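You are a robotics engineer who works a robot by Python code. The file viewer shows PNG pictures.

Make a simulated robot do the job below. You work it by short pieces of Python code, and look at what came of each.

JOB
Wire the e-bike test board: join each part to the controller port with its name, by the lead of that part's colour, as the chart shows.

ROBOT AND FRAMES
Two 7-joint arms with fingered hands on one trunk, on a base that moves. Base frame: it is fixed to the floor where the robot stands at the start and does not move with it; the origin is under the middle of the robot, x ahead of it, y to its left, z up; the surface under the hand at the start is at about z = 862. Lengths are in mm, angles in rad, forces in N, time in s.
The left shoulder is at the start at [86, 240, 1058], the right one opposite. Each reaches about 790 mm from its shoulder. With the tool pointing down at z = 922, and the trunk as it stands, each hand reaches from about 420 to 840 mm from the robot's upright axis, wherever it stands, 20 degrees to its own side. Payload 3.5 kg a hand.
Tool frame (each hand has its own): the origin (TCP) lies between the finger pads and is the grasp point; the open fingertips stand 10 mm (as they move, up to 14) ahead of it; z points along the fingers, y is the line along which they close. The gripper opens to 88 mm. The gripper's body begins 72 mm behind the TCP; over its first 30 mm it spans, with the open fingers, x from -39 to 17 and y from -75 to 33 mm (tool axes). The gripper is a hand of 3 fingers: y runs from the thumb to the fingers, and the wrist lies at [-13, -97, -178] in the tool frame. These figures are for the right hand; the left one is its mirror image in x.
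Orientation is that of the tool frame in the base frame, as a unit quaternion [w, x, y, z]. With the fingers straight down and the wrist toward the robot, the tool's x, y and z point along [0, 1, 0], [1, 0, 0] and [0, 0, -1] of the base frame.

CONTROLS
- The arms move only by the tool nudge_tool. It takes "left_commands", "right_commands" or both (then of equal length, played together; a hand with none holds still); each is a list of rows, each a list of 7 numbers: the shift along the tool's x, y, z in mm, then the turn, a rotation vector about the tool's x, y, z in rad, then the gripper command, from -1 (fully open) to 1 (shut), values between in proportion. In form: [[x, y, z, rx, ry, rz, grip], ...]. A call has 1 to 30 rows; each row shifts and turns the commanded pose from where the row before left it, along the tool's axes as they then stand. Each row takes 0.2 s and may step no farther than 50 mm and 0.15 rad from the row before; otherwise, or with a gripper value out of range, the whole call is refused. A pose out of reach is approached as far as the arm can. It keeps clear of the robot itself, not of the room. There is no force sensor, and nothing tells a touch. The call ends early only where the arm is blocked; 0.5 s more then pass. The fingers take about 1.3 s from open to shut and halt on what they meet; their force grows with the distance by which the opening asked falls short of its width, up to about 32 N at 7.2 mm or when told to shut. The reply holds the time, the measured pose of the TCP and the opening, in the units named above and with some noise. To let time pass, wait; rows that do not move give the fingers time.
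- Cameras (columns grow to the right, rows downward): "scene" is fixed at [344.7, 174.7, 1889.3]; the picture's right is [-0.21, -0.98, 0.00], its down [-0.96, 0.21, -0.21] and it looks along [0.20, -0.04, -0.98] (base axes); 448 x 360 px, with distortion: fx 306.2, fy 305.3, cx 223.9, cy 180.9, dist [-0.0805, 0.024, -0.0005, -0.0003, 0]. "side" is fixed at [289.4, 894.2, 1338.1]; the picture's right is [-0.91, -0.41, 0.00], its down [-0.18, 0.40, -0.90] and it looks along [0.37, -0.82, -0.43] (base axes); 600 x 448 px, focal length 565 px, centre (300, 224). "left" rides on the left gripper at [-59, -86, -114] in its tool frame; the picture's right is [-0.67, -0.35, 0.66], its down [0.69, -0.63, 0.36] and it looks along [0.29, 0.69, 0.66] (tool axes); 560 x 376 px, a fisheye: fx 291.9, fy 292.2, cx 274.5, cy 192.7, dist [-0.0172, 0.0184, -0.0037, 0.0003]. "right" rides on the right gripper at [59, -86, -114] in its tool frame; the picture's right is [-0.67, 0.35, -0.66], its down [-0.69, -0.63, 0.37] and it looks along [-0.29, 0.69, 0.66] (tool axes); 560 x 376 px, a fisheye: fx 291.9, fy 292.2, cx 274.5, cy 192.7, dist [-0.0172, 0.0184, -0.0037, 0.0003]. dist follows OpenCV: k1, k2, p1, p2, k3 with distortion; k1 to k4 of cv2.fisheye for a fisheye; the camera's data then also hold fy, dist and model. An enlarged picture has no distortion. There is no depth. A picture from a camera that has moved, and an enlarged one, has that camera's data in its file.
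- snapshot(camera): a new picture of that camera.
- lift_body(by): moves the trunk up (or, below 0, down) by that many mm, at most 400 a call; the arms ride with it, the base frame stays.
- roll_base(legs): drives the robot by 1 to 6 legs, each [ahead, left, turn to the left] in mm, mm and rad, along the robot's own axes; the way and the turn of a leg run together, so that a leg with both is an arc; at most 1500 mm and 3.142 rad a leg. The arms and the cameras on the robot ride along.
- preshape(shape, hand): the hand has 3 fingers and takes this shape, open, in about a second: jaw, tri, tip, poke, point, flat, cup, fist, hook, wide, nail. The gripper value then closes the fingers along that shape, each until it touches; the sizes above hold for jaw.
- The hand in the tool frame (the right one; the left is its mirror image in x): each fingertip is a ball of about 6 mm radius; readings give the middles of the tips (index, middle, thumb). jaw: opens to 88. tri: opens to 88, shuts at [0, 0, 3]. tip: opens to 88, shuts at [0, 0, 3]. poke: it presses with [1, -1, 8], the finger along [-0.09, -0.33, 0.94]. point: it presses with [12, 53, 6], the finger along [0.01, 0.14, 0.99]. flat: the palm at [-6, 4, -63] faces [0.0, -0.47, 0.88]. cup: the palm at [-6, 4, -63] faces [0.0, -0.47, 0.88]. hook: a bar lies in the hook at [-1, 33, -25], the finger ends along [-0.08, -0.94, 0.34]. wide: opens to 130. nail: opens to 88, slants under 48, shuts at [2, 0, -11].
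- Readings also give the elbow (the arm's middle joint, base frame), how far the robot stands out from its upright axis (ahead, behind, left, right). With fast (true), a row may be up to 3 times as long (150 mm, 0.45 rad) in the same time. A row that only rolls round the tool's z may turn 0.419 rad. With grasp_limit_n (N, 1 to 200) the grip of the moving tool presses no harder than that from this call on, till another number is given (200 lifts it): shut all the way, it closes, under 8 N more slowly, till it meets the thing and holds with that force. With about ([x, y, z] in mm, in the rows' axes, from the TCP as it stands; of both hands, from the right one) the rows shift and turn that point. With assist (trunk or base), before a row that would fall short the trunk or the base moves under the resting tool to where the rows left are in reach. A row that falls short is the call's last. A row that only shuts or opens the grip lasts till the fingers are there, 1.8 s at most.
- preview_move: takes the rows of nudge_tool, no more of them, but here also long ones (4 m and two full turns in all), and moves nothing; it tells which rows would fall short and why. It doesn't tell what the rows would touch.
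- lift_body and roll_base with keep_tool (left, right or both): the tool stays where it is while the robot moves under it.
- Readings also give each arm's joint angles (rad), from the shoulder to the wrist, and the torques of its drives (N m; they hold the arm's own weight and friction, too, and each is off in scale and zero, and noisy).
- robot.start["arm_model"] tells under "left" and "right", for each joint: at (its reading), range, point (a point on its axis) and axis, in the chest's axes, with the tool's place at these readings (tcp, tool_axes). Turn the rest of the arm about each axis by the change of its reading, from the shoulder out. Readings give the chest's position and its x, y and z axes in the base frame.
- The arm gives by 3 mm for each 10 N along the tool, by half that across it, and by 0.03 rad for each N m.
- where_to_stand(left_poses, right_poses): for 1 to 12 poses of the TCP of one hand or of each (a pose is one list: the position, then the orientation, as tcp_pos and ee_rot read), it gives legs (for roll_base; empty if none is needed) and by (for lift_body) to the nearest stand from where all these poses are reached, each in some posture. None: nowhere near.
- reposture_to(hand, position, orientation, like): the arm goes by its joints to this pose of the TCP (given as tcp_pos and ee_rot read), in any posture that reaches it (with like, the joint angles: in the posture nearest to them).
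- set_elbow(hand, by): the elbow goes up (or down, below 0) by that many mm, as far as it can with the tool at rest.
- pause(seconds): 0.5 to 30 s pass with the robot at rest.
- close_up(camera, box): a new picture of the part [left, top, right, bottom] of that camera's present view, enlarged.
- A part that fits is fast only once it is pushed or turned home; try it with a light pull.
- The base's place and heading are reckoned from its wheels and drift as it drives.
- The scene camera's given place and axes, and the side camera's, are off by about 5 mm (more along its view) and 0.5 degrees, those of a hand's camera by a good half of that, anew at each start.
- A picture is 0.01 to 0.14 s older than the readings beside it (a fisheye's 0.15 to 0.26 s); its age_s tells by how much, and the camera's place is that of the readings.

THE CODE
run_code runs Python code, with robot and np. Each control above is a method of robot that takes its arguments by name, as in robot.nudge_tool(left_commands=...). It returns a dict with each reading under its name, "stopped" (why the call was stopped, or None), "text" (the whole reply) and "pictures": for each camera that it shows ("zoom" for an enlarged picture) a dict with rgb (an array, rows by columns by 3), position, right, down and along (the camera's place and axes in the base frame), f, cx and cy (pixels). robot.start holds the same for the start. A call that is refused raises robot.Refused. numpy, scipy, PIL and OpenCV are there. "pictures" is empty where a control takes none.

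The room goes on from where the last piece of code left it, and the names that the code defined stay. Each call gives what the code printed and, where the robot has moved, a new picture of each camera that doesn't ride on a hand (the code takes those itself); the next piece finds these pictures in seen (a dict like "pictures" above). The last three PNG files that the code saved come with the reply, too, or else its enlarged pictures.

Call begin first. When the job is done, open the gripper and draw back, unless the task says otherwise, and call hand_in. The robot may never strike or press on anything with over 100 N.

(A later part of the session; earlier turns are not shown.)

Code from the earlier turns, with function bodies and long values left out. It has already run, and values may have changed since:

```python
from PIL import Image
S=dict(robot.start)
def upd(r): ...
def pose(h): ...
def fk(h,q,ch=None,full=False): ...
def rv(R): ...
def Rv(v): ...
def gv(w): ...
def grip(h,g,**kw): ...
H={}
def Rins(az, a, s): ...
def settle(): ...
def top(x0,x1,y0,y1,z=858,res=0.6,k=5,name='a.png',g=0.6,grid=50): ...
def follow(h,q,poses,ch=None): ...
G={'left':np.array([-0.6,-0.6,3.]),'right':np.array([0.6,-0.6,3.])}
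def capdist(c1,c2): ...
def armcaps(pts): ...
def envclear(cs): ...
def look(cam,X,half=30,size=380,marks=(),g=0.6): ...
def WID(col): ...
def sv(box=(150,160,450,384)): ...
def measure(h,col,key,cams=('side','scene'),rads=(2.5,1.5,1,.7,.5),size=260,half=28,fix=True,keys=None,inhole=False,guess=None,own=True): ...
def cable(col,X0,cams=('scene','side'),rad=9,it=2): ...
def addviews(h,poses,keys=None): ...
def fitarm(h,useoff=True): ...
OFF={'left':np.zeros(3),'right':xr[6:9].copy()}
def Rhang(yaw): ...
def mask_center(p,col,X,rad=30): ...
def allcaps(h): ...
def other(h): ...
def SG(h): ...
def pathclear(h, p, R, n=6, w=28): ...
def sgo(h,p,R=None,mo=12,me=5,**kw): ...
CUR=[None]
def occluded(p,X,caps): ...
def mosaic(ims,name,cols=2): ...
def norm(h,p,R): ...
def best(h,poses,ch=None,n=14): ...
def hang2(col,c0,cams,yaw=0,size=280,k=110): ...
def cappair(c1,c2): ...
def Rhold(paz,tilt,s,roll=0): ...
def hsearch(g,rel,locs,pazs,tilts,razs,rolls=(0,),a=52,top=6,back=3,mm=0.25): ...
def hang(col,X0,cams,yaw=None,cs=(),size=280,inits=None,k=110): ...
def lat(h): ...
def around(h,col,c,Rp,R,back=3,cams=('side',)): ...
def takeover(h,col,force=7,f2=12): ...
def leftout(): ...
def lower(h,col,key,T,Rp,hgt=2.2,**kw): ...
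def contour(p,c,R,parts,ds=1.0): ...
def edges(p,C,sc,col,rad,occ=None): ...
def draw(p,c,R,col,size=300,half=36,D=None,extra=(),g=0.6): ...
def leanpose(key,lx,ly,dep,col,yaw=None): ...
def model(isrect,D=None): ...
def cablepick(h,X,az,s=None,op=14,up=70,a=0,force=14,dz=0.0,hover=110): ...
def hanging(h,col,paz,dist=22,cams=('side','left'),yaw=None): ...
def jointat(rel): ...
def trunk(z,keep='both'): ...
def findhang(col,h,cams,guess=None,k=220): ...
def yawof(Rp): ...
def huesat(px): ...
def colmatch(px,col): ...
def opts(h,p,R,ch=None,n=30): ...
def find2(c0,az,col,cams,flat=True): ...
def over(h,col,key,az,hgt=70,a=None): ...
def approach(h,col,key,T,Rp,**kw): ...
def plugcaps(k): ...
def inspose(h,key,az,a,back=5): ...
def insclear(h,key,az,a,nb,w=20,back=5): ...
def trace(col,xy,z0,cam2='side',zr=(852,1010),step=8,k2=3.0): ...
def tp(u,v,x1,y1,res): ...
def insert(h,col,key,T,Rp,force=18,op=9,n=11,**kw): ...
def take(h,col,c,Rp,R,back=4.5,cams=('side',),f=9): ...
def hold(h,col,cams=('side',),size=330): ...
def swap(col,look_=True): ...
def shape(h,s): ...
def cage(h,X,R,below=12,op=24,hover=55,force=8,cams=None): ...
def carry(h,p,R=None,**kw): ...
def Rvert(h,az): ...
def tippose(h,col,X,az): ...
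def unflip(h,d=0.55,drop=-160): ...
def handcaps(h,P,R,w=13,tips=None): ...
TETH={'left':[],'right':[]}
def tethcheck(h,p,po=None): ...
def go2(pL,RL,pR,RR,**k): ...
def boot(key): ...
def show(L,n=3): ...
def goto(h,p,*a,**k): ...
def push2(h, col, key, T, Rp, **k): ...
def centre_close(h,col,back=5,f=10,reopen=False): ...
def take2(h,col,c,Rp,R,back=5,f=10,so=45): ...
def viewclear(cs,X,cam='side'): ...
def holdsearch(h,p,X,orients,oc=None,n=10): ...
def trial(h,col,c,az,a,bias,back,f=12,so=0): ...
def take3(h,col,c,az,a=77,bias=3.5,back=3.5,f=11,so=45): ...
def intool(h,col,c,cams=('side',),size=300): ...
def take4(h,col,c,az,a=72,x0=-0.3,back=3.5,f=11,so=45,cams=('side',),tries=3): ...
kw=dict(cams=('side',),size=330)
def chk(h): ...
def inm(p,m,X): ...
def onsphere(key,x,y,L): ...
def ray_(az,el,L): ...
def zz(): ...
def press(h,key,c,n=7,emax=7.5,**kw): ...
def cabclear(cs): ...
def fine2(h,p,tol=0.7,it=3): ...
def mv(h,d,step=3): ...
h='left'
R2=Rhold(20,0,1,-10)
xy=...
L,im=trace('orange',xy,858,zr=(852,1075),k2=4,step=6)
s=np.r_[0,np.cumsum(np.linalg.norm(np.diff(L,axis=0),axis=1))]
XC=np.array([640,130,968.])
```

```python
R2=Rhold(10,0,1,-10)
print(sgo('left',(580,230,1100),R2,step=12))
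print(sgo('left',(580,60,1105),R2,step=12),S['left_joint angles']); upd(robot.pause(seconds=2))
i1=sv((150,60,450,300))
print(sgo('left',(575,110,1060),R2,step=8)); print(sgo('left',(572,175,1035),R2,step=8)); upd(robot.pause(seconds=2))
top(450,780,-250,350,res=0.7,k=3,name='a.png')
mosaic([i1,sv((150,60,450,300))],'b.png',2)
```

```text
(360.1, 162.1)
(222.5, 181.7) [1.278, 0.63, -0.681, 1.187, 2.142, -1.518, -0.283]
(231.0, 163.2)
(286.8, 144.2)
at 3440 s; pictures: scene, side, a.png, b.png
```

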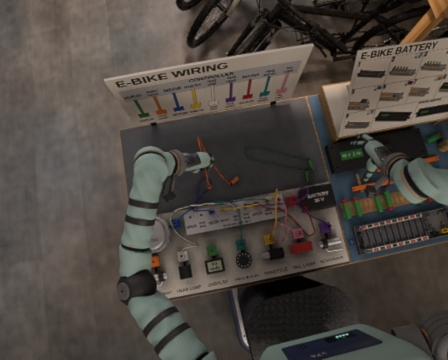

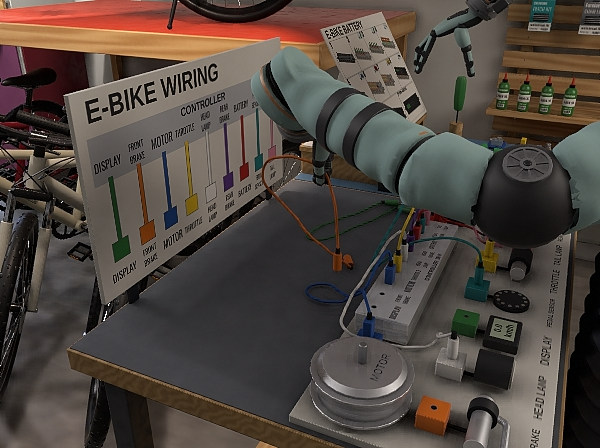

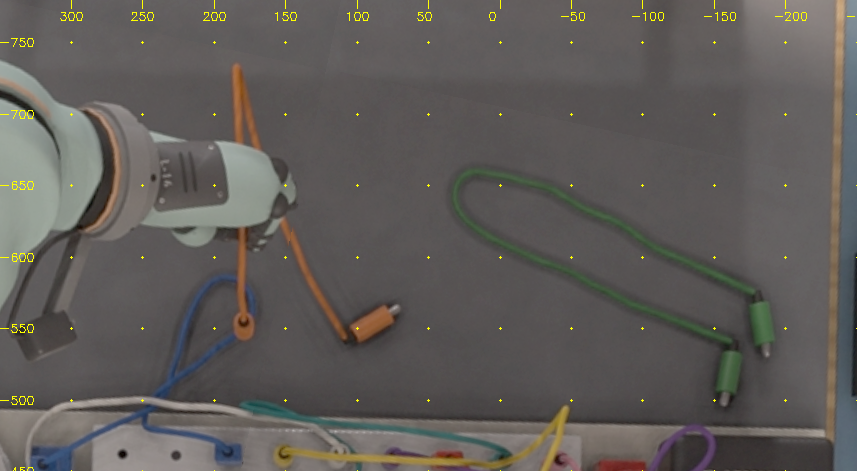

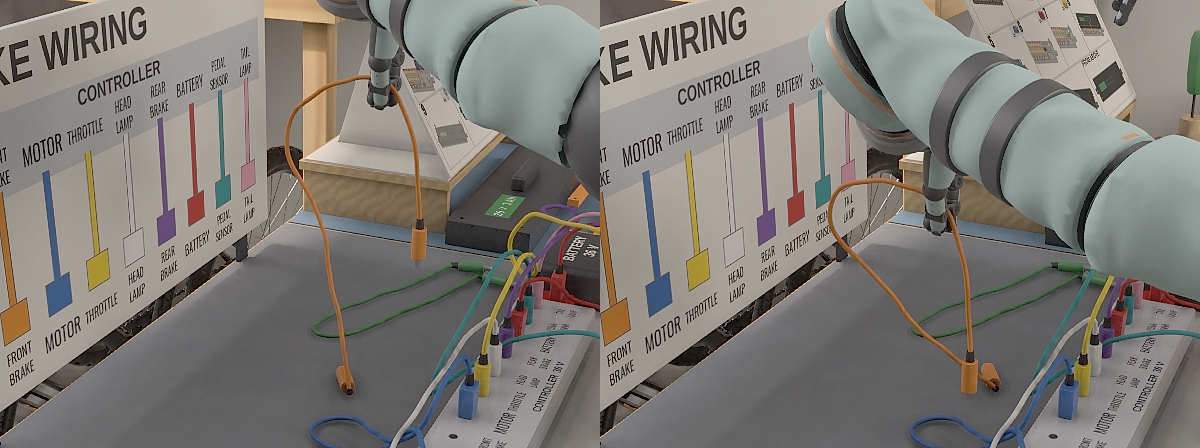

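```python
upd(robot.pause(seconds=2)); top(450,780,-250,350,res=0.7,k=3,name='b.png')
xy=[tp(u,v,780,350,0.7) for u,v in [(347,338),(325,305),(303,263),(285,220),(258,145),(245,100),(238,70)]]
L,im=trace('orange',xy,858,zr=(852,1075),k2=3,step=6); Image.fromarray(im).save('a.png')
s=np.r_[0,np.cumsum(np.linalg.norm(np.diff(L,axis=0),axis=1))]
for i in range(0,len(L),2): print(i,L[i].round(0),round(s[i]))
```

```text
0 [541. 108. 870.] 0
2 [551. 115. 873.] 12
4 [559. 122. 879.] 25
6 [568. 128. 888.] 39
8 [576. 134. 898.] 53
10 [584. 140. 908.] 68
12 [593. 145. 916.] 80
14 [601. 150. 926.] 94
16 [609. 154. 938.] 109
18 [616. 158. 951.] 124
20 [623. 162. 962.] 138
22 [630. 166. 972.] 151
24 [637. 170. 982.] 164
26 [645. 173. 991.] 176
28 [652. 176. 999.] 187
30 [ 659.  179. 1009.] 200
32 [ 668.  181. 1011.] 214
at 3445 s; pictures: scene, side, b.png, a.png
```

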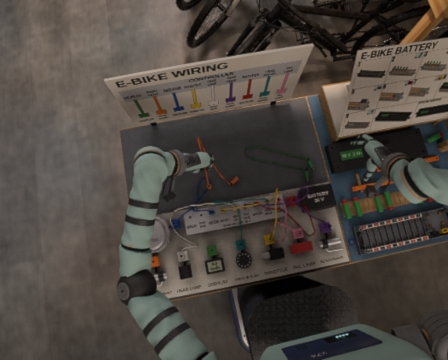

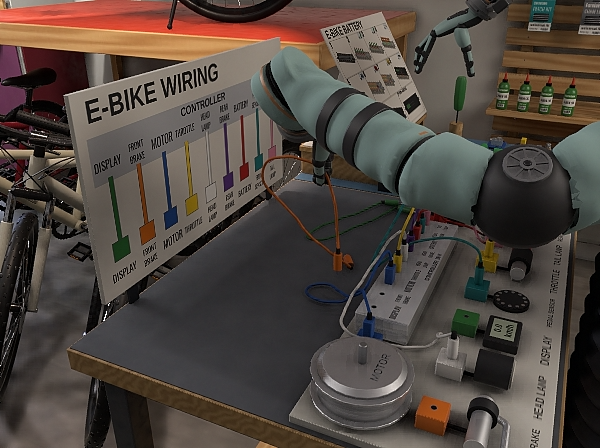

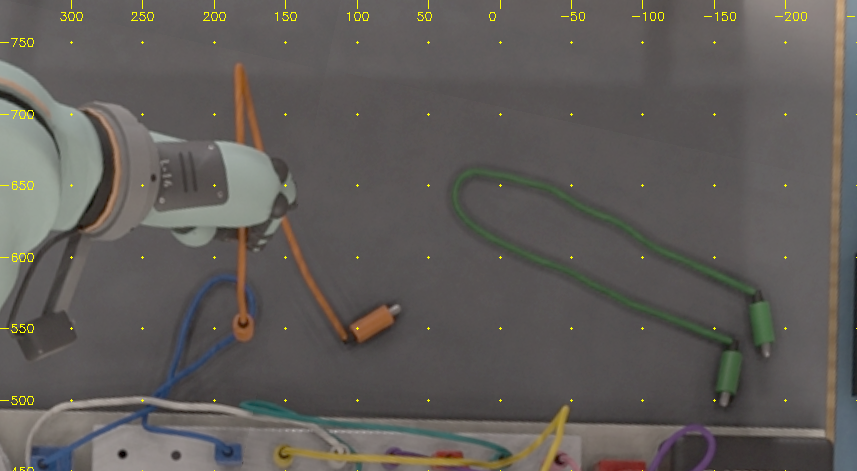

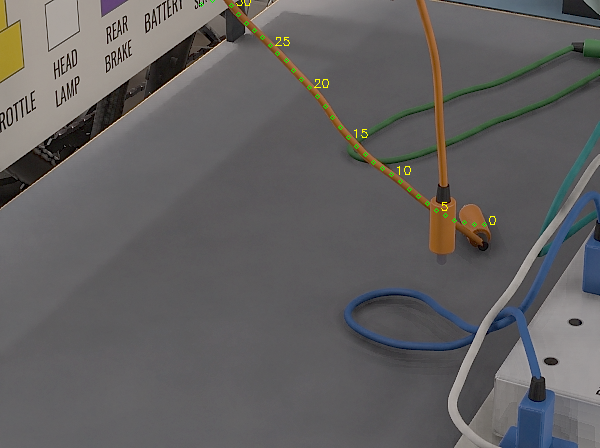

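```python
XC=np.array([620,160,958.]); lc=allcaps('left'); res=[]
for paz in (175,190,205,220):
  for tilt in (-30,-45,-55):
    for roll in (-10,-25,-40,-55):
        RR_=Rhold(paz,tilt,1,roll); d=np.array([.5,.3,.8]); d/=np.linalg.norm(d); mis=np.degrees(np.arccos(abs(RR_[:,0]@d)))
        if mis>28: continue
        tg=XC+RR_[:,2]*16; m,Q=best('right',[(tg,RR_)],n=8)
        if m[0]<0.15: continue
        pts=fk('right',Q[0],None,True)[2]; cs=handcaps('right',tg,RR_,46)+armcaps(pts)
        res.append((paz,tilt,roll,round(mis),round(m[0],2),round(capdist(cs,lc),1),round(envclear(cs[6:]),1),RR_[:,2].round(2),Q[0].round(2)))
for r in res: print(*r)
print(S['right_joint angles'])
```

```text
175 -45 -10 25 0.45 5.0 42.4 [ 0.71  0.11 -0.7 ] [ 1.36  0.04 -1.3   0.68 -1.89  0.31  2.12]
175 -45 -25 25 0.4 8.0 57.2 [ 0.68  0.37 -0.64] [ 1.52 -0.01 -2.05  0.48  0.75  0.5   0.14]
175 -55 -10 21 0.34 11.2 37.3 [ 0.82  0.1  -0.56] [ 1.14 -0.02 -0.88  0.78 -2.52  0.39  2.06]
175 -55 -25 21 0.42 13.9 50.1 [ 0.78  0.36 -0.52] [ 1.21  0.02 -1.04  0.6  -0.85  0.35  0.61]
190 -45 -10 16 0.23 7.4 68.6 [ 0.66  0.29 -0.7 ] [ 1.48 -0.09 -1.71  0.26 -0.29  0.61  0.67]
190 -55 -10 12 0.45 13.9 64.7 [ 0.76  0.31 -0.56] [ 1.35  0.05 -1.34  0.58 -0.72  0.35  0.73]
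[1.829, 1.391, -1.59, 2.131, -2.271, 1.34, -2.229]
at 3445 s; pictures: none, as the robot has not moved
```

```python
print(sgo('left',(572,160,1110),R2,step=10)); print(sgo('left',(560,90,1200),R2,step=10),S['left_joint angles']); upd(robot.pause(seconds=4))
top(450,780,-150,300,z=1060,res=0.7,k=3,name='a.png')
Image.fromarray(sv((150,0,450,260))).save('b.png')
```

```text
(316.7, 152.8)
(237.5, 198.1) [1.401, 0.763, -0.653, 1.253, 2.32, -1.669, -0.124]
at 3457 s; pictures: scene, side, a.png, b.png
```

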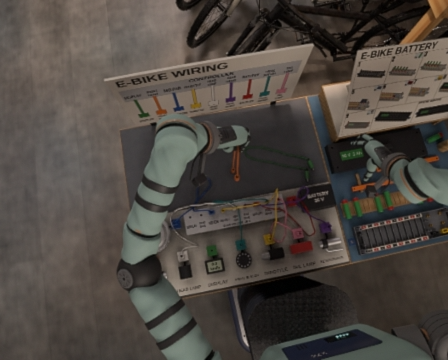

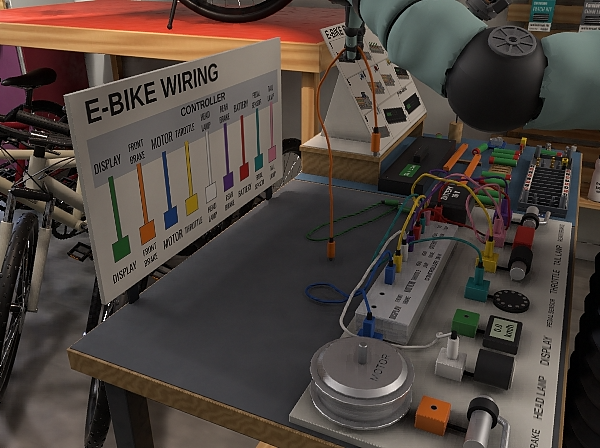

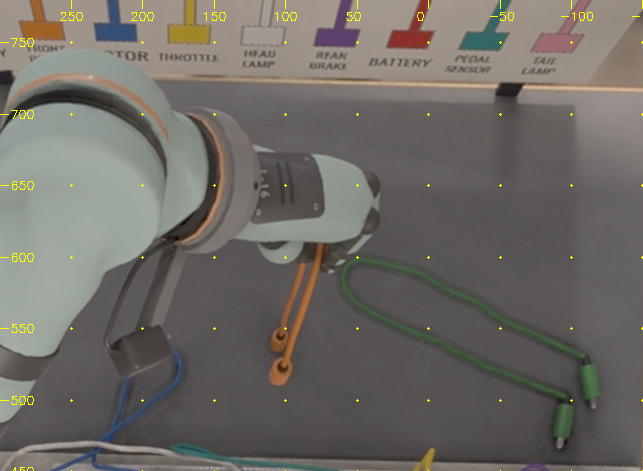

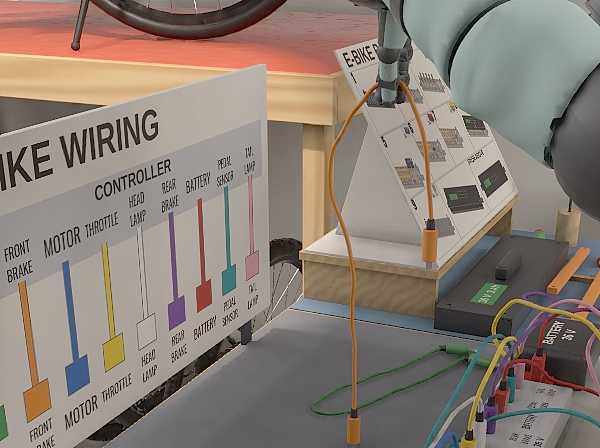

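```python
cX,_,i1=hang('orange',(520,104,1045),('scene','side')); cY,_,i2=hang('orange',(582,88,880),('scene','side'))
mosaic(i1+i2,'a.png',4)
XC=np.array([cY[0]+4,cY[1],cY[2]+26+150]); lc=allcaps('left')
for az in (60,75,90,105):
  for a in (70,80,90):
        RR_=Rins(az,a,1); tg=XC+RR_[:,2]*16; m,Q=best('right',[(tg,RR_)],n=8)
        pts=fk('right',Q[0],None,True)[2]; cs=handcaps('right',tg,RR_,46)+armcaps(pts)
        print(az,a,RR_[:,2].round(2),RR_[:,0].round(2),round(m[0],2),round(capdist(cs,lc),1),round(envclear(cs[6:]),1),round(capdist(cs,[(cX-[0,0,20],cX+[0,0,100],7)]),1),Q[0].round(2),pts[3].round(0))
```

```text
hang [ 524.1   99.5 1038.7] lean [-2.7  0.9] yaw 0.0 ['51/99', '2/145'] []
hang [585.9  88.4 874.2] lean [-0.6  1. ] yaw 0.0 ['59/99', '122/138'] []
60 70 [-0.17 -0.3  -0.94] [ 0.47  0.81 -0.34] -1.0 5.6 162.7 -1.6 [ 1.95 -0.2  -2.03  0.43 -1.97  1.84 -2.37] [ 292.  -51. 1262.]
60 80 [-0.09 -0.15 -0.98] [ 0.49  0.85 -0.17] -1.0 -6.9 165.6 -13.5 [ 1.73 -0.24 -1.05  0.26 -2.86  1.77  3.  ] [ 292.  -51. 1228.]
60 90 [-0. -0. -1.] [0.5  0.87 0.  ] 0.37 -8.9 166.8 -21.5 [ 1.83 -0.04 -1.68  0.64 -2.31  1.64 -2.  ] [ 319.  -93. 1257.]
75 70 [-0.09 -0.33 -0.94] [ 0.24  0.91 -0.34] -1.0 -0.1 158.5 -12.0 [ 1.83 -0.33 -1.98  0.1  -2.04  1.68 -2.66] [ 273.  -30. 1218.]
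75 80 [-0.04 -0.17 -0.98] [ 0.25  0.95 -0.17] 0.34 -9.5 159.2 -19.4 [ 1.83 -0.06 -1.68  0.6  -2.31  1.61 -2.31] [ 317.  -88. 1254.]
75 90 [ 0. -0. -1.] [0.26 0.97 0.  ] 0.51 -8.0 159.8 -22.3 [ 1.81  0.11 -1.63  0.88 -2.34  1.49 -2.05] [ 336. -133. 1266.]
90 70 [-0.   -0.34 -0.94] [ 0.    0.94 -0.34] 0.35 -3.1 155.7 -20.8 [ 1.88 -0.06 -1.82  0.65 -2.18  1.5  -2.5 ] [ 315.  -86. 1265.]
90 80 [-0.   -0.17 -0.98] [ 0.    0.98 -0.17] 0.5 -9.3 155.7 -22.4 [ 1.81  0.1  -1.64  0.87 -2.33  1.45 -2.34] [ 335. -129. 1267.]
90 90 [ 0.  0. -1.] [0. 1. 0.] 0.61 -10.2 155.7 -14.1 [ 1.85  0.21 -1.73  1.02 -2.16  1.23 -2.11] [ 342. -157. 1285.]
105 70 [ 0.09 -0.33 -0.94] [-0.24  0.91 -0.34] 0.49 -3.2 152.2 -25.9 [ 1.89  0.1  -1.79  0.92 -2.2   1.31 -2.51] [ 331. -125. 1284.]
105 80 [ 0.04 -0.17 -0.98] [-0.25  0.95 -0.17] 0.58 -10.6 155.3 -16.1 [ 1.83  0.2  -1.68  1.01 -2.22  1.23 -2.43] [ 342. -157. 1280.]
105 90 [-0. -0. -1.] [-0.26  0.97 -0.  ] 0.63 -9.2 154.6 -1.9 [ 1.74  0.29 -1.57  1.09 -2.23  1.15 -2.37] [ 350. -188. 1266.]
at 3460 s; pictures: a.png
```

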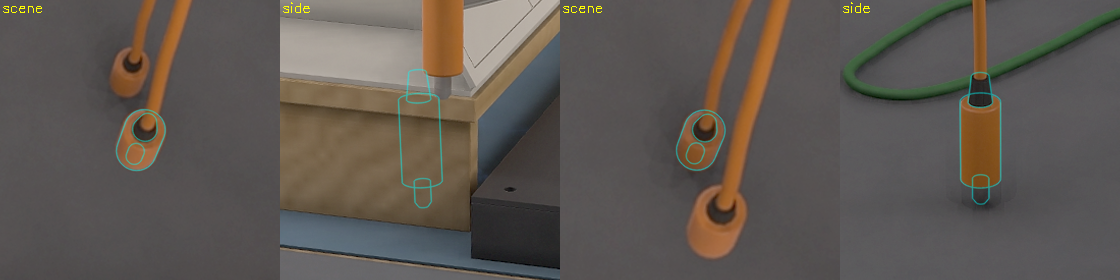

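```python
cX,_,i1=hang('orange',(519,102,1073),('scene','side'))
XC=np.array([cY[0]+6,cY[1],cY[2]+26+140]); print(XC)
for sg in (-1,1):
 for az in (240,255,270,285):
  for a in (0,15,30):
        RR_=Rins(az,a,sg); tg=XC+RR_[:,2]*16; m,Q=best('right',[(tg,RR_)],n=8)
        if m[0]<0: continue
        pts=fk('right',Q[0],None,True)[2]; cs=handcaps('right',tg,RR_,46)+armcaps(pts)
        print(sg,az,a,RR_[:,2].round(2),RR_[:,0].round(2),round(m[0],2),round(capdist(cs,lc),1),round(envclear(cs[6:]),1),round(capdist(cs,[(cX-[0,0,20],cX+[0,0,100],7)]),1),Q[0].round(2),pts[3].round(0))
```

```text
hang [ 516.2  102.1 1077.8] lean [-0.6  0.9] yaw 0.3 ['60/98', '129/147'] []
[ 591.93   88.37 1040.16]
-1 270 0 [ 0.  1. -0.] [0. 0. 1.] 0.23 115.8 40.0 32.9 [ 0.82  0.19 -0.61  1.18 -1.49  0.28 -2.77] [ 266. -246. 1021.]
-1 270 15 [ 0.    0.97 -0.26] [0.   0.26 0.97] 0.61 88.2 77.2 33.1 [ 0.92  0.3  -0.74  1.29 -2.25  0.41 -2.04] [ 288. -270. 1050.]
-1 270 30 [ 0.    0.87 -0.5 ] [0.   0.5  0.87] 0.37 62.7 110.9 33.4 [ 1.19  0.47 -1.12  1.34 -2.5   0.49 -1.56] [ 328. -291. 1129.]
-1 285 0 [-0.26  0.97 -0.  ] [-0.  0.  1.] 0.0 121.9 43.8 31.8 [ 0.87 -0.03 -0.12  0.9  -1.76  0.97  3.  ] [ 270. -190. 1032.]
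-1 285 15 [-0.25  0.93 -0.26] [-0.07  0.25  0.97] 0.23 94.0 107.1 34.0 [ 1.26  0.45 -1.3   1.05 -0.27  0.37  2.77] [ 335. -279. 1142.]
-1 285 30 [-0.22  0.84 -0.5 ] [-0.13  0.48  0.87] 0.36 67.7 127.6 36.6 [ 1.19  0.42 -1.02  1.13 -1.59  0.54 -2.64] [ 330. -277. 1126.]
1 240 0 [ 0.5   0.87 -0.  ] [-0. -0. -1.] 0.16 129.5 106.0 15.0 [ 1.34  0.08 -1.05  0.2  -0.76  1.62 -0.77] [ 330. -167. 1143.]
1 240 15 [ 0.48  0.84 -0.26] [-0.13 -0.22 -0.97] 0.43 114.4 115.8 15.4 [ 1.41  0.23 -1.34  0.47 -0.57  1.38 -0.41] [ 343. -201. 1165.]
1 240 30 [ 0.43  0.75 -0.5 ] [-0.25 -0.43 -0.87] 0.21 90.8 127.7 17.0 [ 1.47  0.1  -1.02  0.25 -1.18  1.58 -0.18] [ 339. -161. 1182.]
at 3462 s; pictures: 6784_zoom.png, 6785_zoom.png
```

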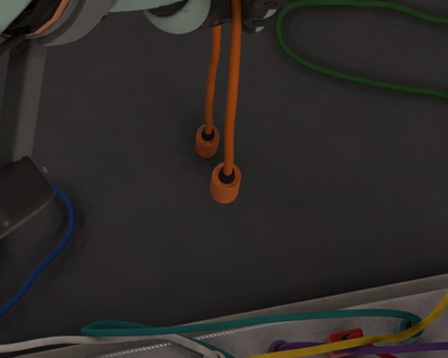

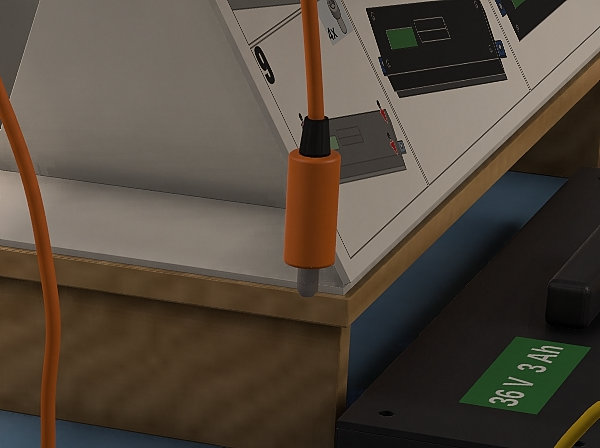

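```python
sgo('left',(560,90,1230),R2,step=6)
XC=np.array([592,88,1070.]); RC=Rins(270,22,-1); tg=XC+RC[:,2]*16-RC@G['right']
way=[(np.array([560,-100,1120.]),Rins(270,55,-1)),(tg-RC[:,2]*60,RC),(tg,RC)]
for o in follow('right',S['right_joint angles'],way): print(round(o[0],2),round(o[1],1),o[2].round(2),o[3][3].round(0))
grip('right',gv(40))
for p,R_ in way[:2]: print(sgo('right',p,R_),S['right_joint angles'],S['right_elbow'])
upd(robot.pause(seconds=1.5))
X,d,ims=cable('orange',XC,('right','side'),rad=14); mosaic(ims+[look('side',XC,130,300)],'a.png',3)
```

```text
0.46 0.0 [ 1.58  1.14 -1.43  1.79 -2.01  0.74 -1.93] [ 278. -430. 1293.]
0.54 0.0 [ 1.21  0.7  -1.14  1.51 -2.33  0.34 -1.46] [ 320. -353. 1160.]
0.4 0.0 [ 1.16  0.49 -1.04  1.38 -2.46  0.42 -1.51] [ 324. -301. 1123.]
(168.3, 74.3) [1.515, 1.141, -1.34, 1.801, -2.039, 0.792, -1.97] [275.4, -433.4, 1282.1]
(104.4, 100.9) [1.178, 0.693, -1.079, 1.524, -2.306, 0.389, -1.532] [311.3, -352.3, 1153.4]
cable [ 591.2   89.9 1070.2] [ 0.14 -0.04  0.99] cond [1.22 0.72]
at 3474 s; pictures: scene, side, a.png
```

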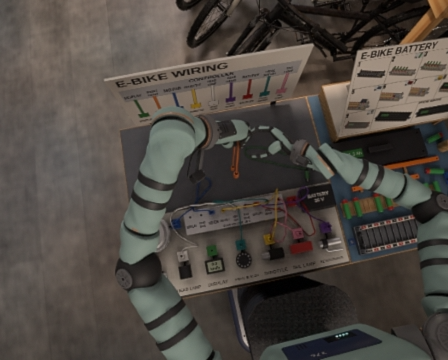

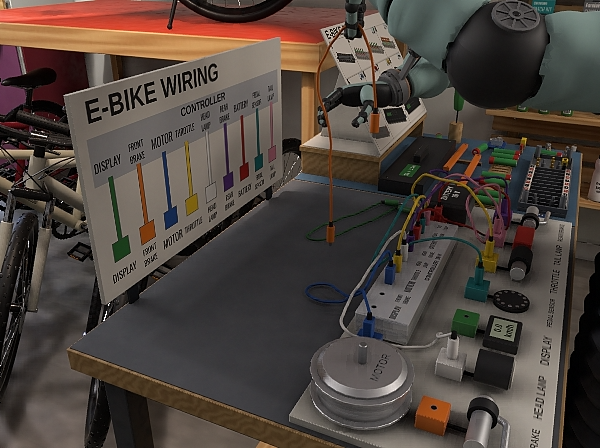

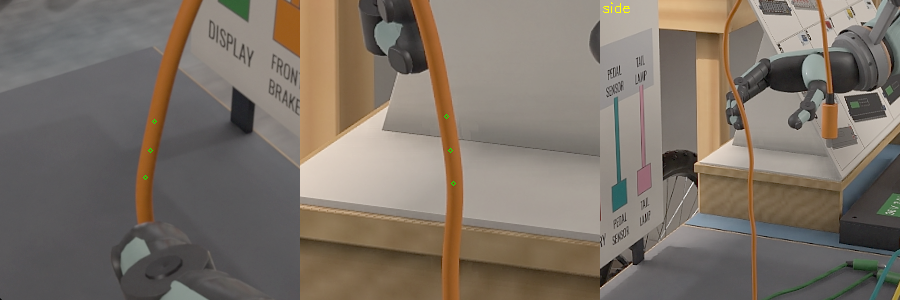

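```python
tg=X+RC[:,2]*18-RC@G['right']-OFF['right']; goto('right',tg,RC,step=8,quiet=True); settle(); upd(robot.pause(seconds=0.8))
i1=[look('right',X,40,300),look('side',X,40,300)]
X2,d,ims=cable('orange',X+[0,0,0],('right','side')); P,RR=pose('right'); ct=RR.T@(X2-P-OFF['right']); dt=RR.T@d; q=ct-dt*ct[0]/dt[0]; print('cable in tool at x=0',q.round(1),dt.round(2))
if q[2]<-8 and abs(q[1])<14:
    grip('right',1,grasp_limit_n=8); upd(robot.pause(seconds=0.8)); print('w',S['left_grip_width'],S['right_grip_width'])
mosaic(i1+[look('right',X,40,300),look('side',X,40,300)],'a.png',4)
```

```text
cable [ 591.    90.4 1070.2] [ 0.15 -0.04  0.99] cond [1.1  0.89]
cable in tool at x=0 [  0.    0.5 -12.1] [ 0.9   0.15 -0.4 ]
w 0.3 0.0
at 3481 s; pictures: scene, side, a.png
```

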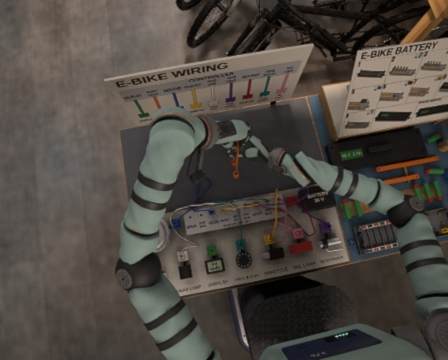

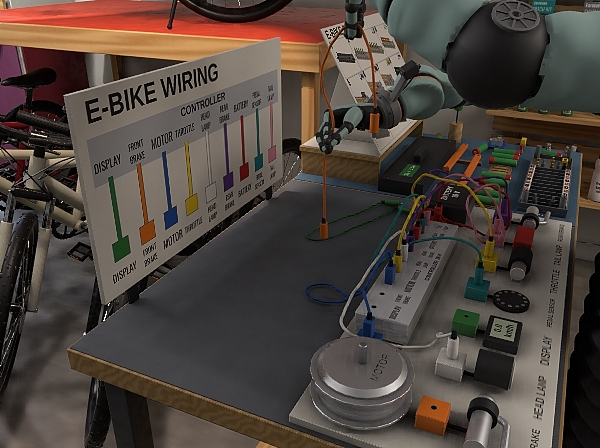

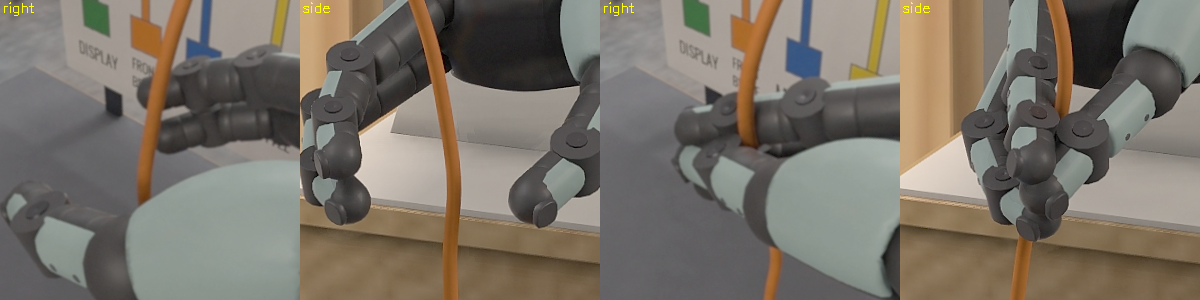

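```python
RH=Rhold(175,0,1,-60); Rm=RC@Rv(rv(RC.T@RH)*0.5)
wR=[(np.array([600,75,1150.]),Rm),(np.array([592,70,1235.]),RH)]
wL=[(np.array([525,165,1205.]),Rhold(10,0,1,-25)),(np.array([530,165,1130.]),Rhold(10,0,1,-35))]
oR=follow('right',S['right_joint angles'],wR); oL=follow('left',S['left_joint angles'],wL)
for a,b,(pR,RR_),(pL,RL_) in zip(oR,oL,wR,wL):
    cr=handcaps('right',pR,RR_,5)+armcaps(a[3]); cl=handcaps('left',pL,RL_,46)+armcaps(b[3])
    print(round(a[0],2),round(a[1],1),a[2].round(2),a[3][3].round(0),'|',round(b[0],2),round(b[1],1),b[2].round(2),b[3][3].round(0),round(capdist(cr,cl),1),round(np.linalg.norm(pR-pL)))
print(np.linalg.norm(pose('left')[0]-pose('right')[0]))
```

```text
0.49 0.0 [ 1.53  0.67 -1.54  1.27 -2.04 -0.41 -1.7 ] [ 342. -315. 1236.] | 0.43 0.0 [ 1.08  0.87 -0.3   1.44  2.43 -1.69 -0.2 ] [ 284.  415. 1170.] 88.2 129
0.73 0.0 [ 1.74  0.61 -1.71  0.97 -2.13 -1.05 -1.67] [ 346. -281. 1290.] | 0.48 0.0 [ 0.83  0.7  -0.12  1.44  2.35 -1.64 -0.41] [ 260.  397. 1089.] 85.1 155
170.41599103370567
at 3481 s; pictures: none, as the robot has not moved
```

```python
TETH['left']=[('other',180)]; TETH['right']=[('other',180)]
ims=[]
for (pL,RL_),(pR,RR_) in zip(wL,wR):
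    go2(pL,RL_,pR,RR_,step=8,astep=0.06); upd(robot.pause(seconds=1)); print(S['right_joint angles']); ims.append(sv((180,0,480,280)))
mosaic(ims,'a.png',2)
```

```text
go2 86 103 0.3 0.0 [1.4 2.3]
[1.456, 0.675, -1.396, 1.299, -2.337, -0.321, -1.541]
go2 73 96 0.3 0.0 [1.2 3.4]
[1.627, 0.63, -1.449, 1.007, -2.47, -0.956, -1.559]
at 3493 s; pictures: scene, side, a.png
```

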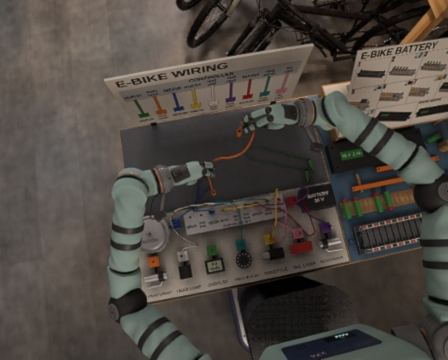

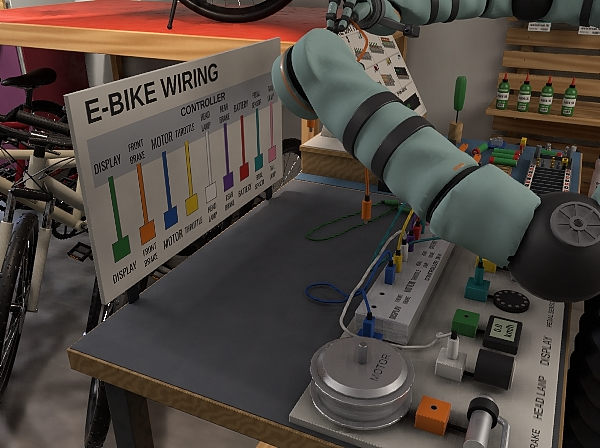

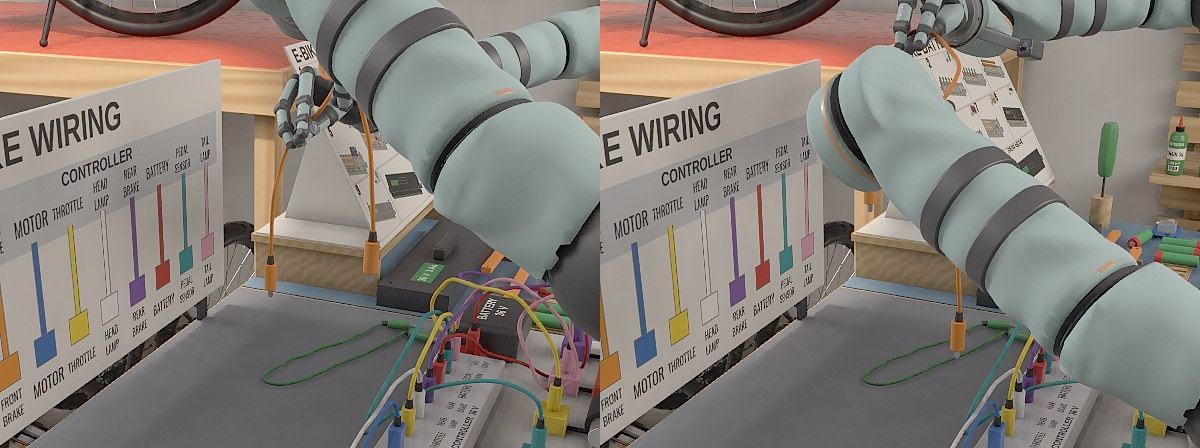

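```python
go2((555,160,1155),Rhold(10,0,1,-15),(598,70,1275),RH,step=6); print(S['right_joint angles'])
grip('left',gv(30)); upd(robot.pause(seconds=0.7)); grip('left',-1); upd(robot.pause(seconds=1.5))
X=pose('left')[0]; mosaic([look('left',X,70,400),look('scene',X,90,400),look('right',X,120,400)],'a.png',3)
```

```text
go2 78 108 0.3 0.0 [2.6 2.6]
[1.702, 0.623, -1.461, 0.942, -2.47, -0.986, -1.461]
at 3505 s; pictures: scene, side, a.png
```

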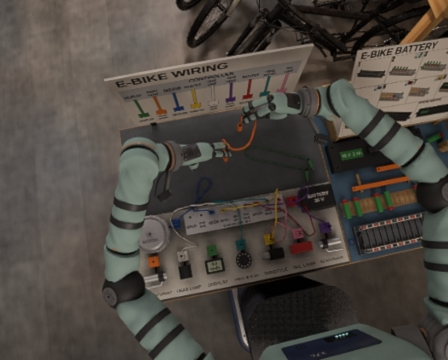

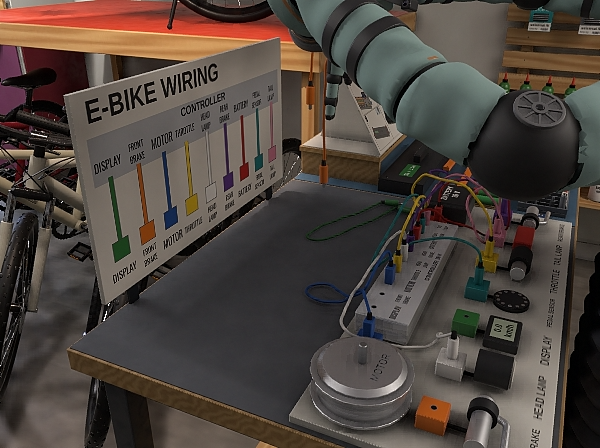

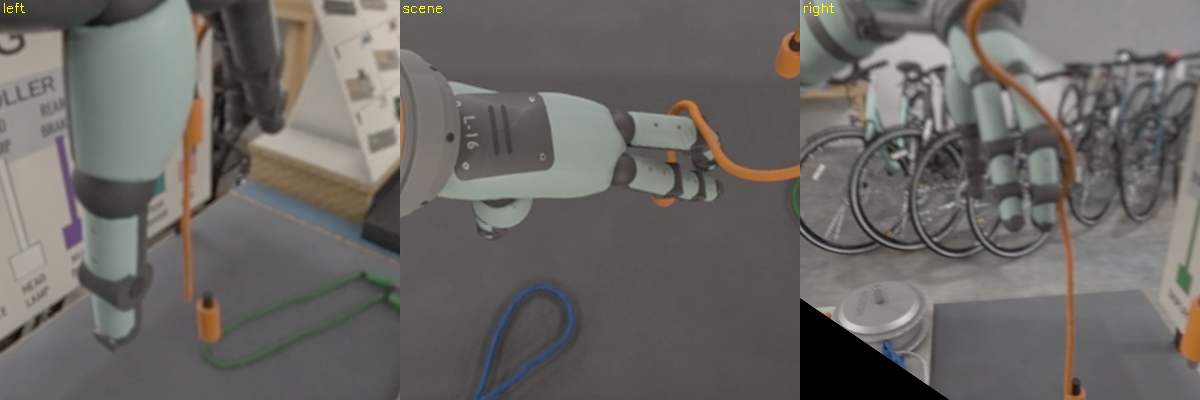

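```python
TETH.clear()
sgo('left',(515,165,1150),step=6); upd(robot.pause(seconds=1)); X=pose('left')[0]; i1=look('scene',X,110,400)
sgo('left',(490,240,1160),step=8); upd(robot.pause(seconds=1.5)); mosaic([i1,look('scene',X,110,400),look('left',np.array([560,70,1000]),150,400)],'a.png',3)
```

```text
Traceback (most recent call last):
  File "code433", line 2, in <module>
    sgo('left',(515,165,1150),step=6); upd(robot.pause(seconds=1)); X=pose('left')[0]; i1=look('scene',X,110,400)
    ~~~^^^^^^^^^^^^^^^^^^^^^^^^^^^^^^
  File "code78", line 15, in sgo
    goto(h,p,R,quiet=True,**kw); return dm,em
    ~~~~^^^^^^^^^^^^^^^^^^^^^^^
  File "code240", line 2, in goto
    tethcheck(h,p)
    ~~~~~~~~~^^^^^
  File "code227", line 4, in tethcheck
    for a_,Lm in TETH[h]:
                 ~~~~^^^
KeyError: 'left'
at 3505 s; pictures: none, as the robot has not moved
```

```python
TETH['left']=[]; TETH['right']=[]
sgo('left',(515,165,1150),step=6); upd(robot.pause(seconds=1)); X=pose('left')[0]; i1=look('scene',X,110,400)
sgo('left',(490,240,1160),step=8); upd(robot.pause(seconds=1.5)); mosaic([i1,look('scene',X,110,400),look('left',np.array([560,70,1000]),150,400)],'a.png',3)
```

```text
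at 3515 s; pictures: scene, side, a.png
```

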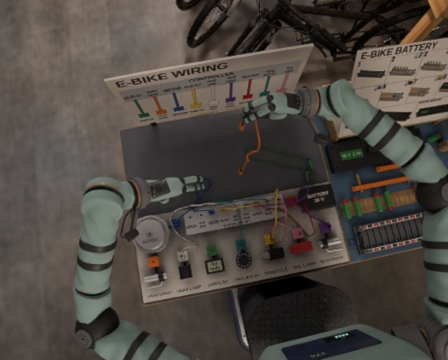

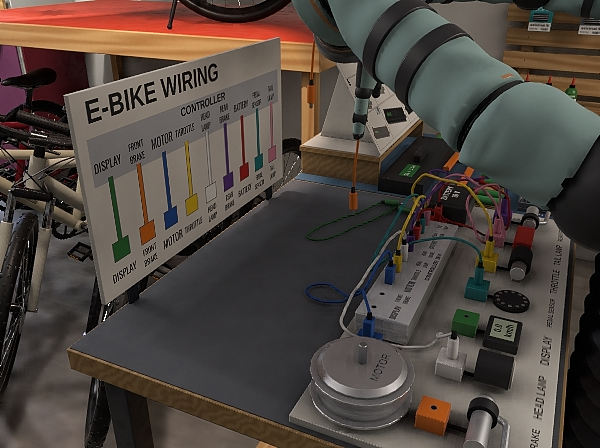

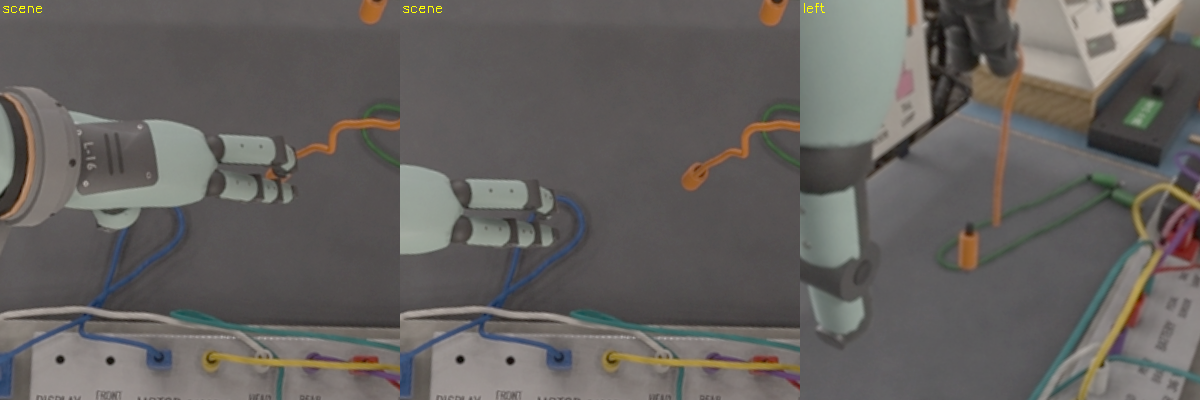

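```python
sgo('left',(470,300,1180),step=10)
trunk(1275); print(S['left_joint angles'],S['right_joint angles'],pose('right')[0])
upd(robot.pause(seconds=2))
cX,_,i1=hang('orange',(560,85,958),('scene','side')); cY,_,i2=hang('orange',(628,80,1115),('scene','side')); mosaic(i1+i2,'a.png',4)
RT=Rins(245,70,-1)
for X in [(560,85,960),(540,130,985),(540,160,985),H['c_orange']+[0,0,18],H['c_green']+[0,0,18]]:
    m,Q=best('left',[(np.array(X,float),RT)]); print(X,m.round(2),Q.round(2),fk('left',Q[0],None,True)[2][3].round(0))
for X in [(580,115,1300),(580,145,1300),(560,130,1170),(560,160,1190),(540,170,1180)]:
    o=follow('right',S['right_joint angles'],[(np.array(X,float),RH)])[0]; print(X,round(o[0],2),round(o[1],1),o[2].round(2))
```

```text
trunk z 1269.2
[0.801, 1.23, -0.36, 1.517, 2.665, -1.717, -0.456] [1.613, 0.55, -1.489, 0.85, -2.421, -1.059, -1.511] [ 598.8   69.9 1273.8]
hang [582.5  38.6 961.4] lean [0.5 0. ] yaw 0.0 ['14/101', '133/141'] []
hang [ 636.3   61.8 1131.9] lean [ 0.2 -0. ] yaw 0.0 ['53/104', '61/150'] []
(560, 85, 960) [0.95] [[ 1.05  0.55 -1.11  1.52  0.9  -1.47  1.1 ]] [ 300.  325. 1151.]
(540, 130, 985) [0.8] [[ 0.73  0.46 -0.63  1.71  0.81 -1.74  0.82]] [ 245.  330. 1075.]
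(540, 160, 985) [0.76] [[ 0.8   0.66 -0.78  1.75  0.91 -1.61  0.91]] [ 252.  377. 1113.]
[456.34 224.66 915.07] [0.53] [[ 0.24  0.49 -0.38  1.98  0.64 -1.58  0.5 ]] [ 113.  368. 1009.]
[457.19 260.76 915.06] [0.54] [[ 0.16  0.38 -0.17  1.97  0.65 -1.56  0.26]] [ 92. 345. 993.]
(580, 115, 1300) 0.56 0.0 [ 1.74  0.51 -1.64  0.91 -2.23 -0.96 -1.63]
(580, 145, 1300) 0.56 0.0 [ 1.77  0.41 -1.68  0.82 -2.16 -0.96 -1.64]
(560, 130, 1170) 0.56 0.0 [ 1.54  0.42 -1.68  0.94 -2.12 -0.97 -1.93]
(560, 160, 1190) 0.56 0.0 [ 1.59  0.35 -1.68  0.89 -2.11 -0.94 -1.91]
(540, 170, 1180) 0.56 0.0 [ 1.57  0.38 -1.65  1.01 -2.11 -0.85 -2.02]
at 3525 s; pictures: scene, side, a.png
```

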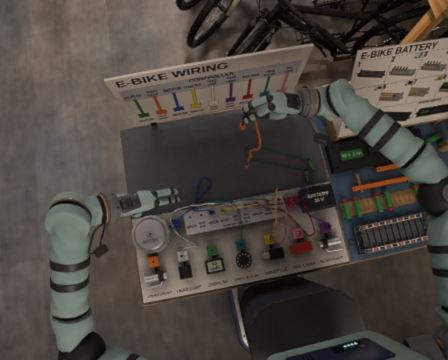

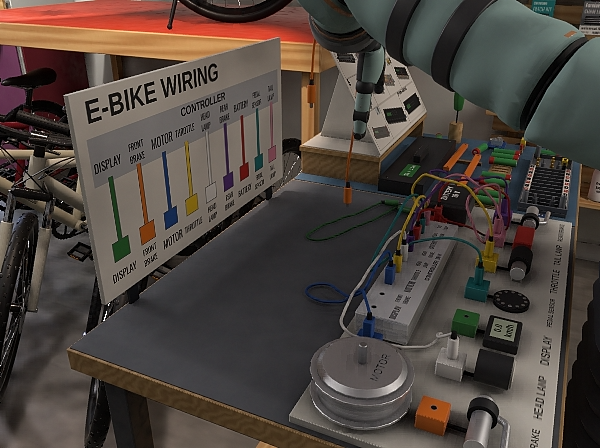

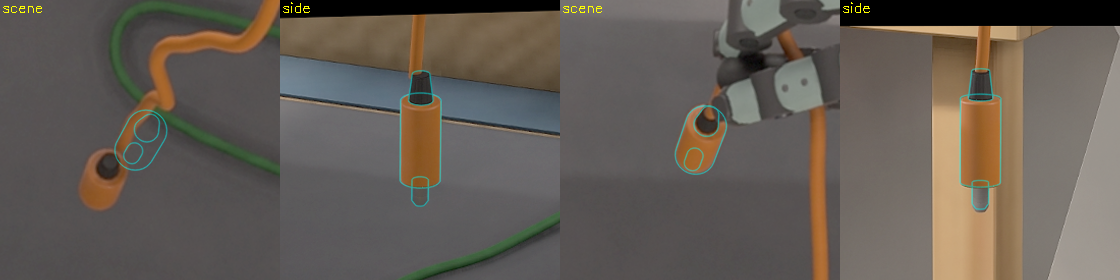

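```python
sgo('right',(580,120,1298),RH,step=4)
h='left'; zt=RT[:,2]*[1,1,0]; zt/=np.linalg.norm(zt); c=np.array([553,115,987.]); 
way=[(np.array([470,200,1090.]),RT),(c-zt*0+[-75,0,45],RT)]
for o in follow(h,S[h+'_joint angles'],way): print(round(o[0],2),round(o[1],1),o[2].round(2),o[3][3].round(0))
grip(h,gv(26))
print(sgo(h,*way[0]),S[h+'_joint angles'],S[h+'_elbow'])
upd(robot.pause(seconds=6))
cX,_,i1=hang('orange',c,('scene','side','left')); mosaic(i1,'a.png',3)
print(zt, RT.round(2))
```

```text
0.35 0.0 [ 1.    1.07 -0.87  2.17  1.31 -1.76  1.22] [ 242.  455. 1223.]
0.38 0.0 [ 1.05  0.77 -1.06  2.02  1.14 -1.83  1.37] [ 285.  385. 1181.]
(148.2, 134.9) [0.998, 1.068, -0.866, 2.182, 1.318, -1.782, 1.23] [241.7, 454.4, 1222.5]
hang [554.6 110.3 987. ] lean [-0.3  0.8] yaw 0.0 ['35/98', '114/141', '104/137'] [array([-0.3, -0.4, -0.2])]
[ 0.42  0.91 -0.  ] [[ 0.4   0.91  0.14]
 [ 0.85 -0.42  0.31]
 [ 0.34 -0.   -0.94]]
at 3544 s; pictures: scene, side, a.png
```

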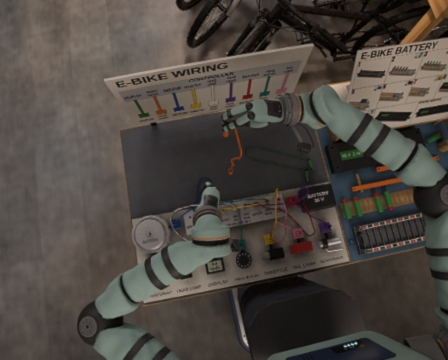

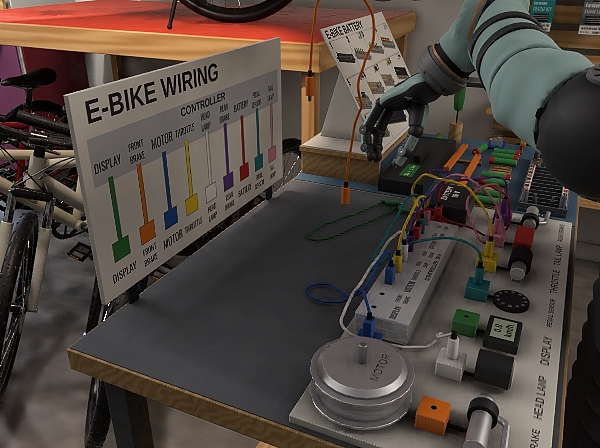

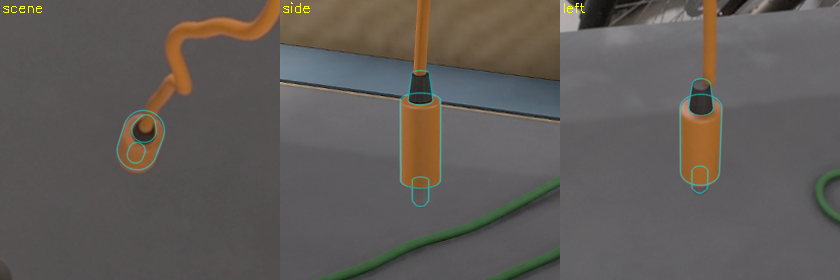

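```python
print(sgo(h,(470,70,1085),RT)); print(sgo(h,(522,40,1030),RT))
ims=take4(h,'orange',cX,245,a=70,so=40); mosaic(ims,'a.png',4); chk(h)
```

```text
(88.9, 130.7)
(68.7, 110.9)
(73.5, 103.2)
hang [555.7 105.8 987.4] lean [-0.1 -0.1] yaw 180.0 ['114/141', '106/135'] [array([ 0.6, -0.7,  0.5])]
 in tool [-4.6  3.9  4.6] at tips [-4.   3.9  3. ]
hang [555.1 107.2 988.1] lean [-0.  -0.3] yaw 0.0 ['113/140', '67/136'] [array([0.1, 0.1, 0.2])]
 in tool [0.9 0.2 6. ] at tips [2.  0.2 3. ]
hang [555.3 106.7 987.8] lean [ 0.2 -0.2] yaw 0.0 ['111/140', '70/134'] [array([-0.1, -0.5, -0.1])]
 in tool [-1.1  1.   4.8] at tips [-0.4  1.   3. ]
x0 -0.3 y [  8.    6.8 -10.3] w 4.2
hold [555.2 108.  988. ] a=78 side=-5 lat [-0.2  2.1 -0.4] tips along [-0.4 -2. ] radial [10.7 10.9] opp 134 w 4.2 ['55/133', '84/144'] sh [0.  0.2 0.2]
w 4.2 [  8.    6.8 -10.3]
at 3567 s; pictures: scene, side, a.png
```

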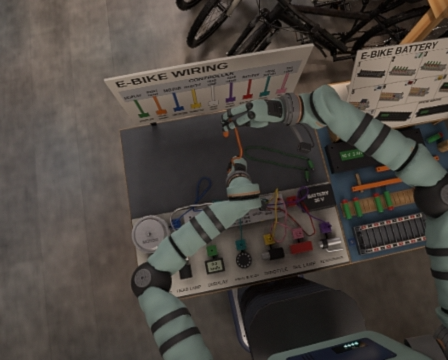

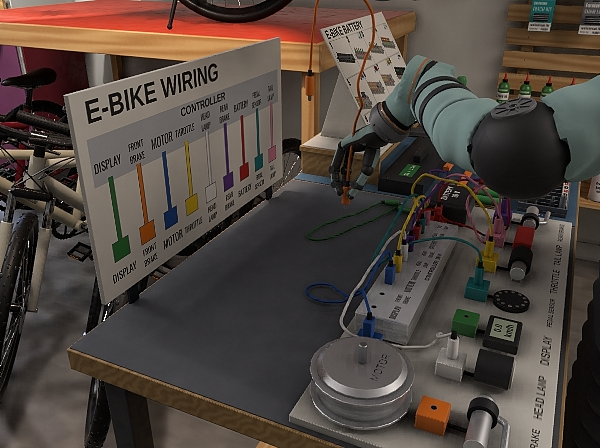

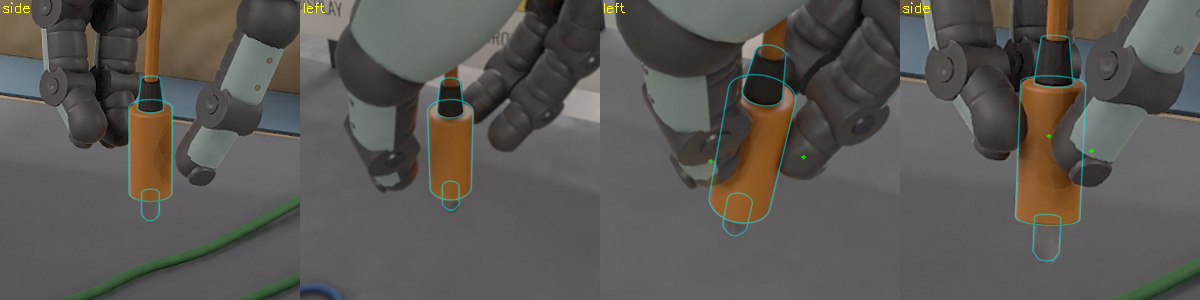

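```python
key='c_orange'; col='orange'; CUR[0]=key; TETH['left']=[('other',310)]; TETH['right']=[('other',310)]
pL,RL=tippose(h,col,H[key]+[-18,8,70],65); pR=np.array([540,235,1240.])
print(pL,np.linalg.norm(pL-pR))
for X in [pR,(530,250,1185)]:
    o=follow('right',S['right_joint angles'],[(np.array(X,float),RH)])[0]; print(X,round(o[0],2),round(o[1],1),o[2].round(2))
pL0,_=tippose(h,col,H[key]+[0,0,3],65)
for o in follow(h,S[h+'_joint angles'],[(np.array([530,200,1010.]),RL),(pL,RL),(pL0,RL)]): print(round(o[0],2),round(o[1],1),o[2].round(2),o[3][3].round(0))
go2((535,200,1010),RL,(570,190,1290),RH,step=8); chk(h)
go2(pL,RL,pR,RH,step=8); chk(h); settle()
T,Rp,ims=measure(h,col,key,**kw); mosaic(ims+[look('side',H[key]+[0,0,40],80,330),look('scene',H[key],60,330)],'a.png',4)
```

```text
[437.19 232.1  994.2 ] 266.45290144447694
[ 540.  235. 1240.] 0.56 0.0 [ 1.71  0.19 -1.66  0.79 -2.1  -0.81 -1.89]
(530, 250, 1185) 0.51 0.0 [ 1.62  0.1  -1.68  0.72 -2.07 -0.84 -1.97]
0.65 0.0 [ 0.9   1.01 -0.96  1.87  1.03 -1.23  0.96] [ 235.  447. 1189.]
0.3 0.0 [ 0.68  1.23 -0.92  2.21  0.9  -1.22  1.12] [ 169.  497. 1199.]
0.39 0.0 [ 0.61  1.07 -0.98  2.02  0.71 -1.11  1.07] [ 174.  475. 1153.]
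go2 117 102 5.1 0.0 [3.  2.9]
w 5.1 [  8.4   6.5 -10.3]
go2 131 53 4.7 0.0 [2.9 3. ]
w 4.7 [ 7.1  6.3 -9.6]
tip [-18.5  10.9  70.4] lean [-0.9  1.8] 55/134 79/140 a=80 ct [ 0.7 -0.5  6.4] sh [-0.5 -1.6  1.2][2] w 4.3 err [0.6 2.6 0.6] tq 11.6
at 3575 s; pictures: scene, side, a.png
```

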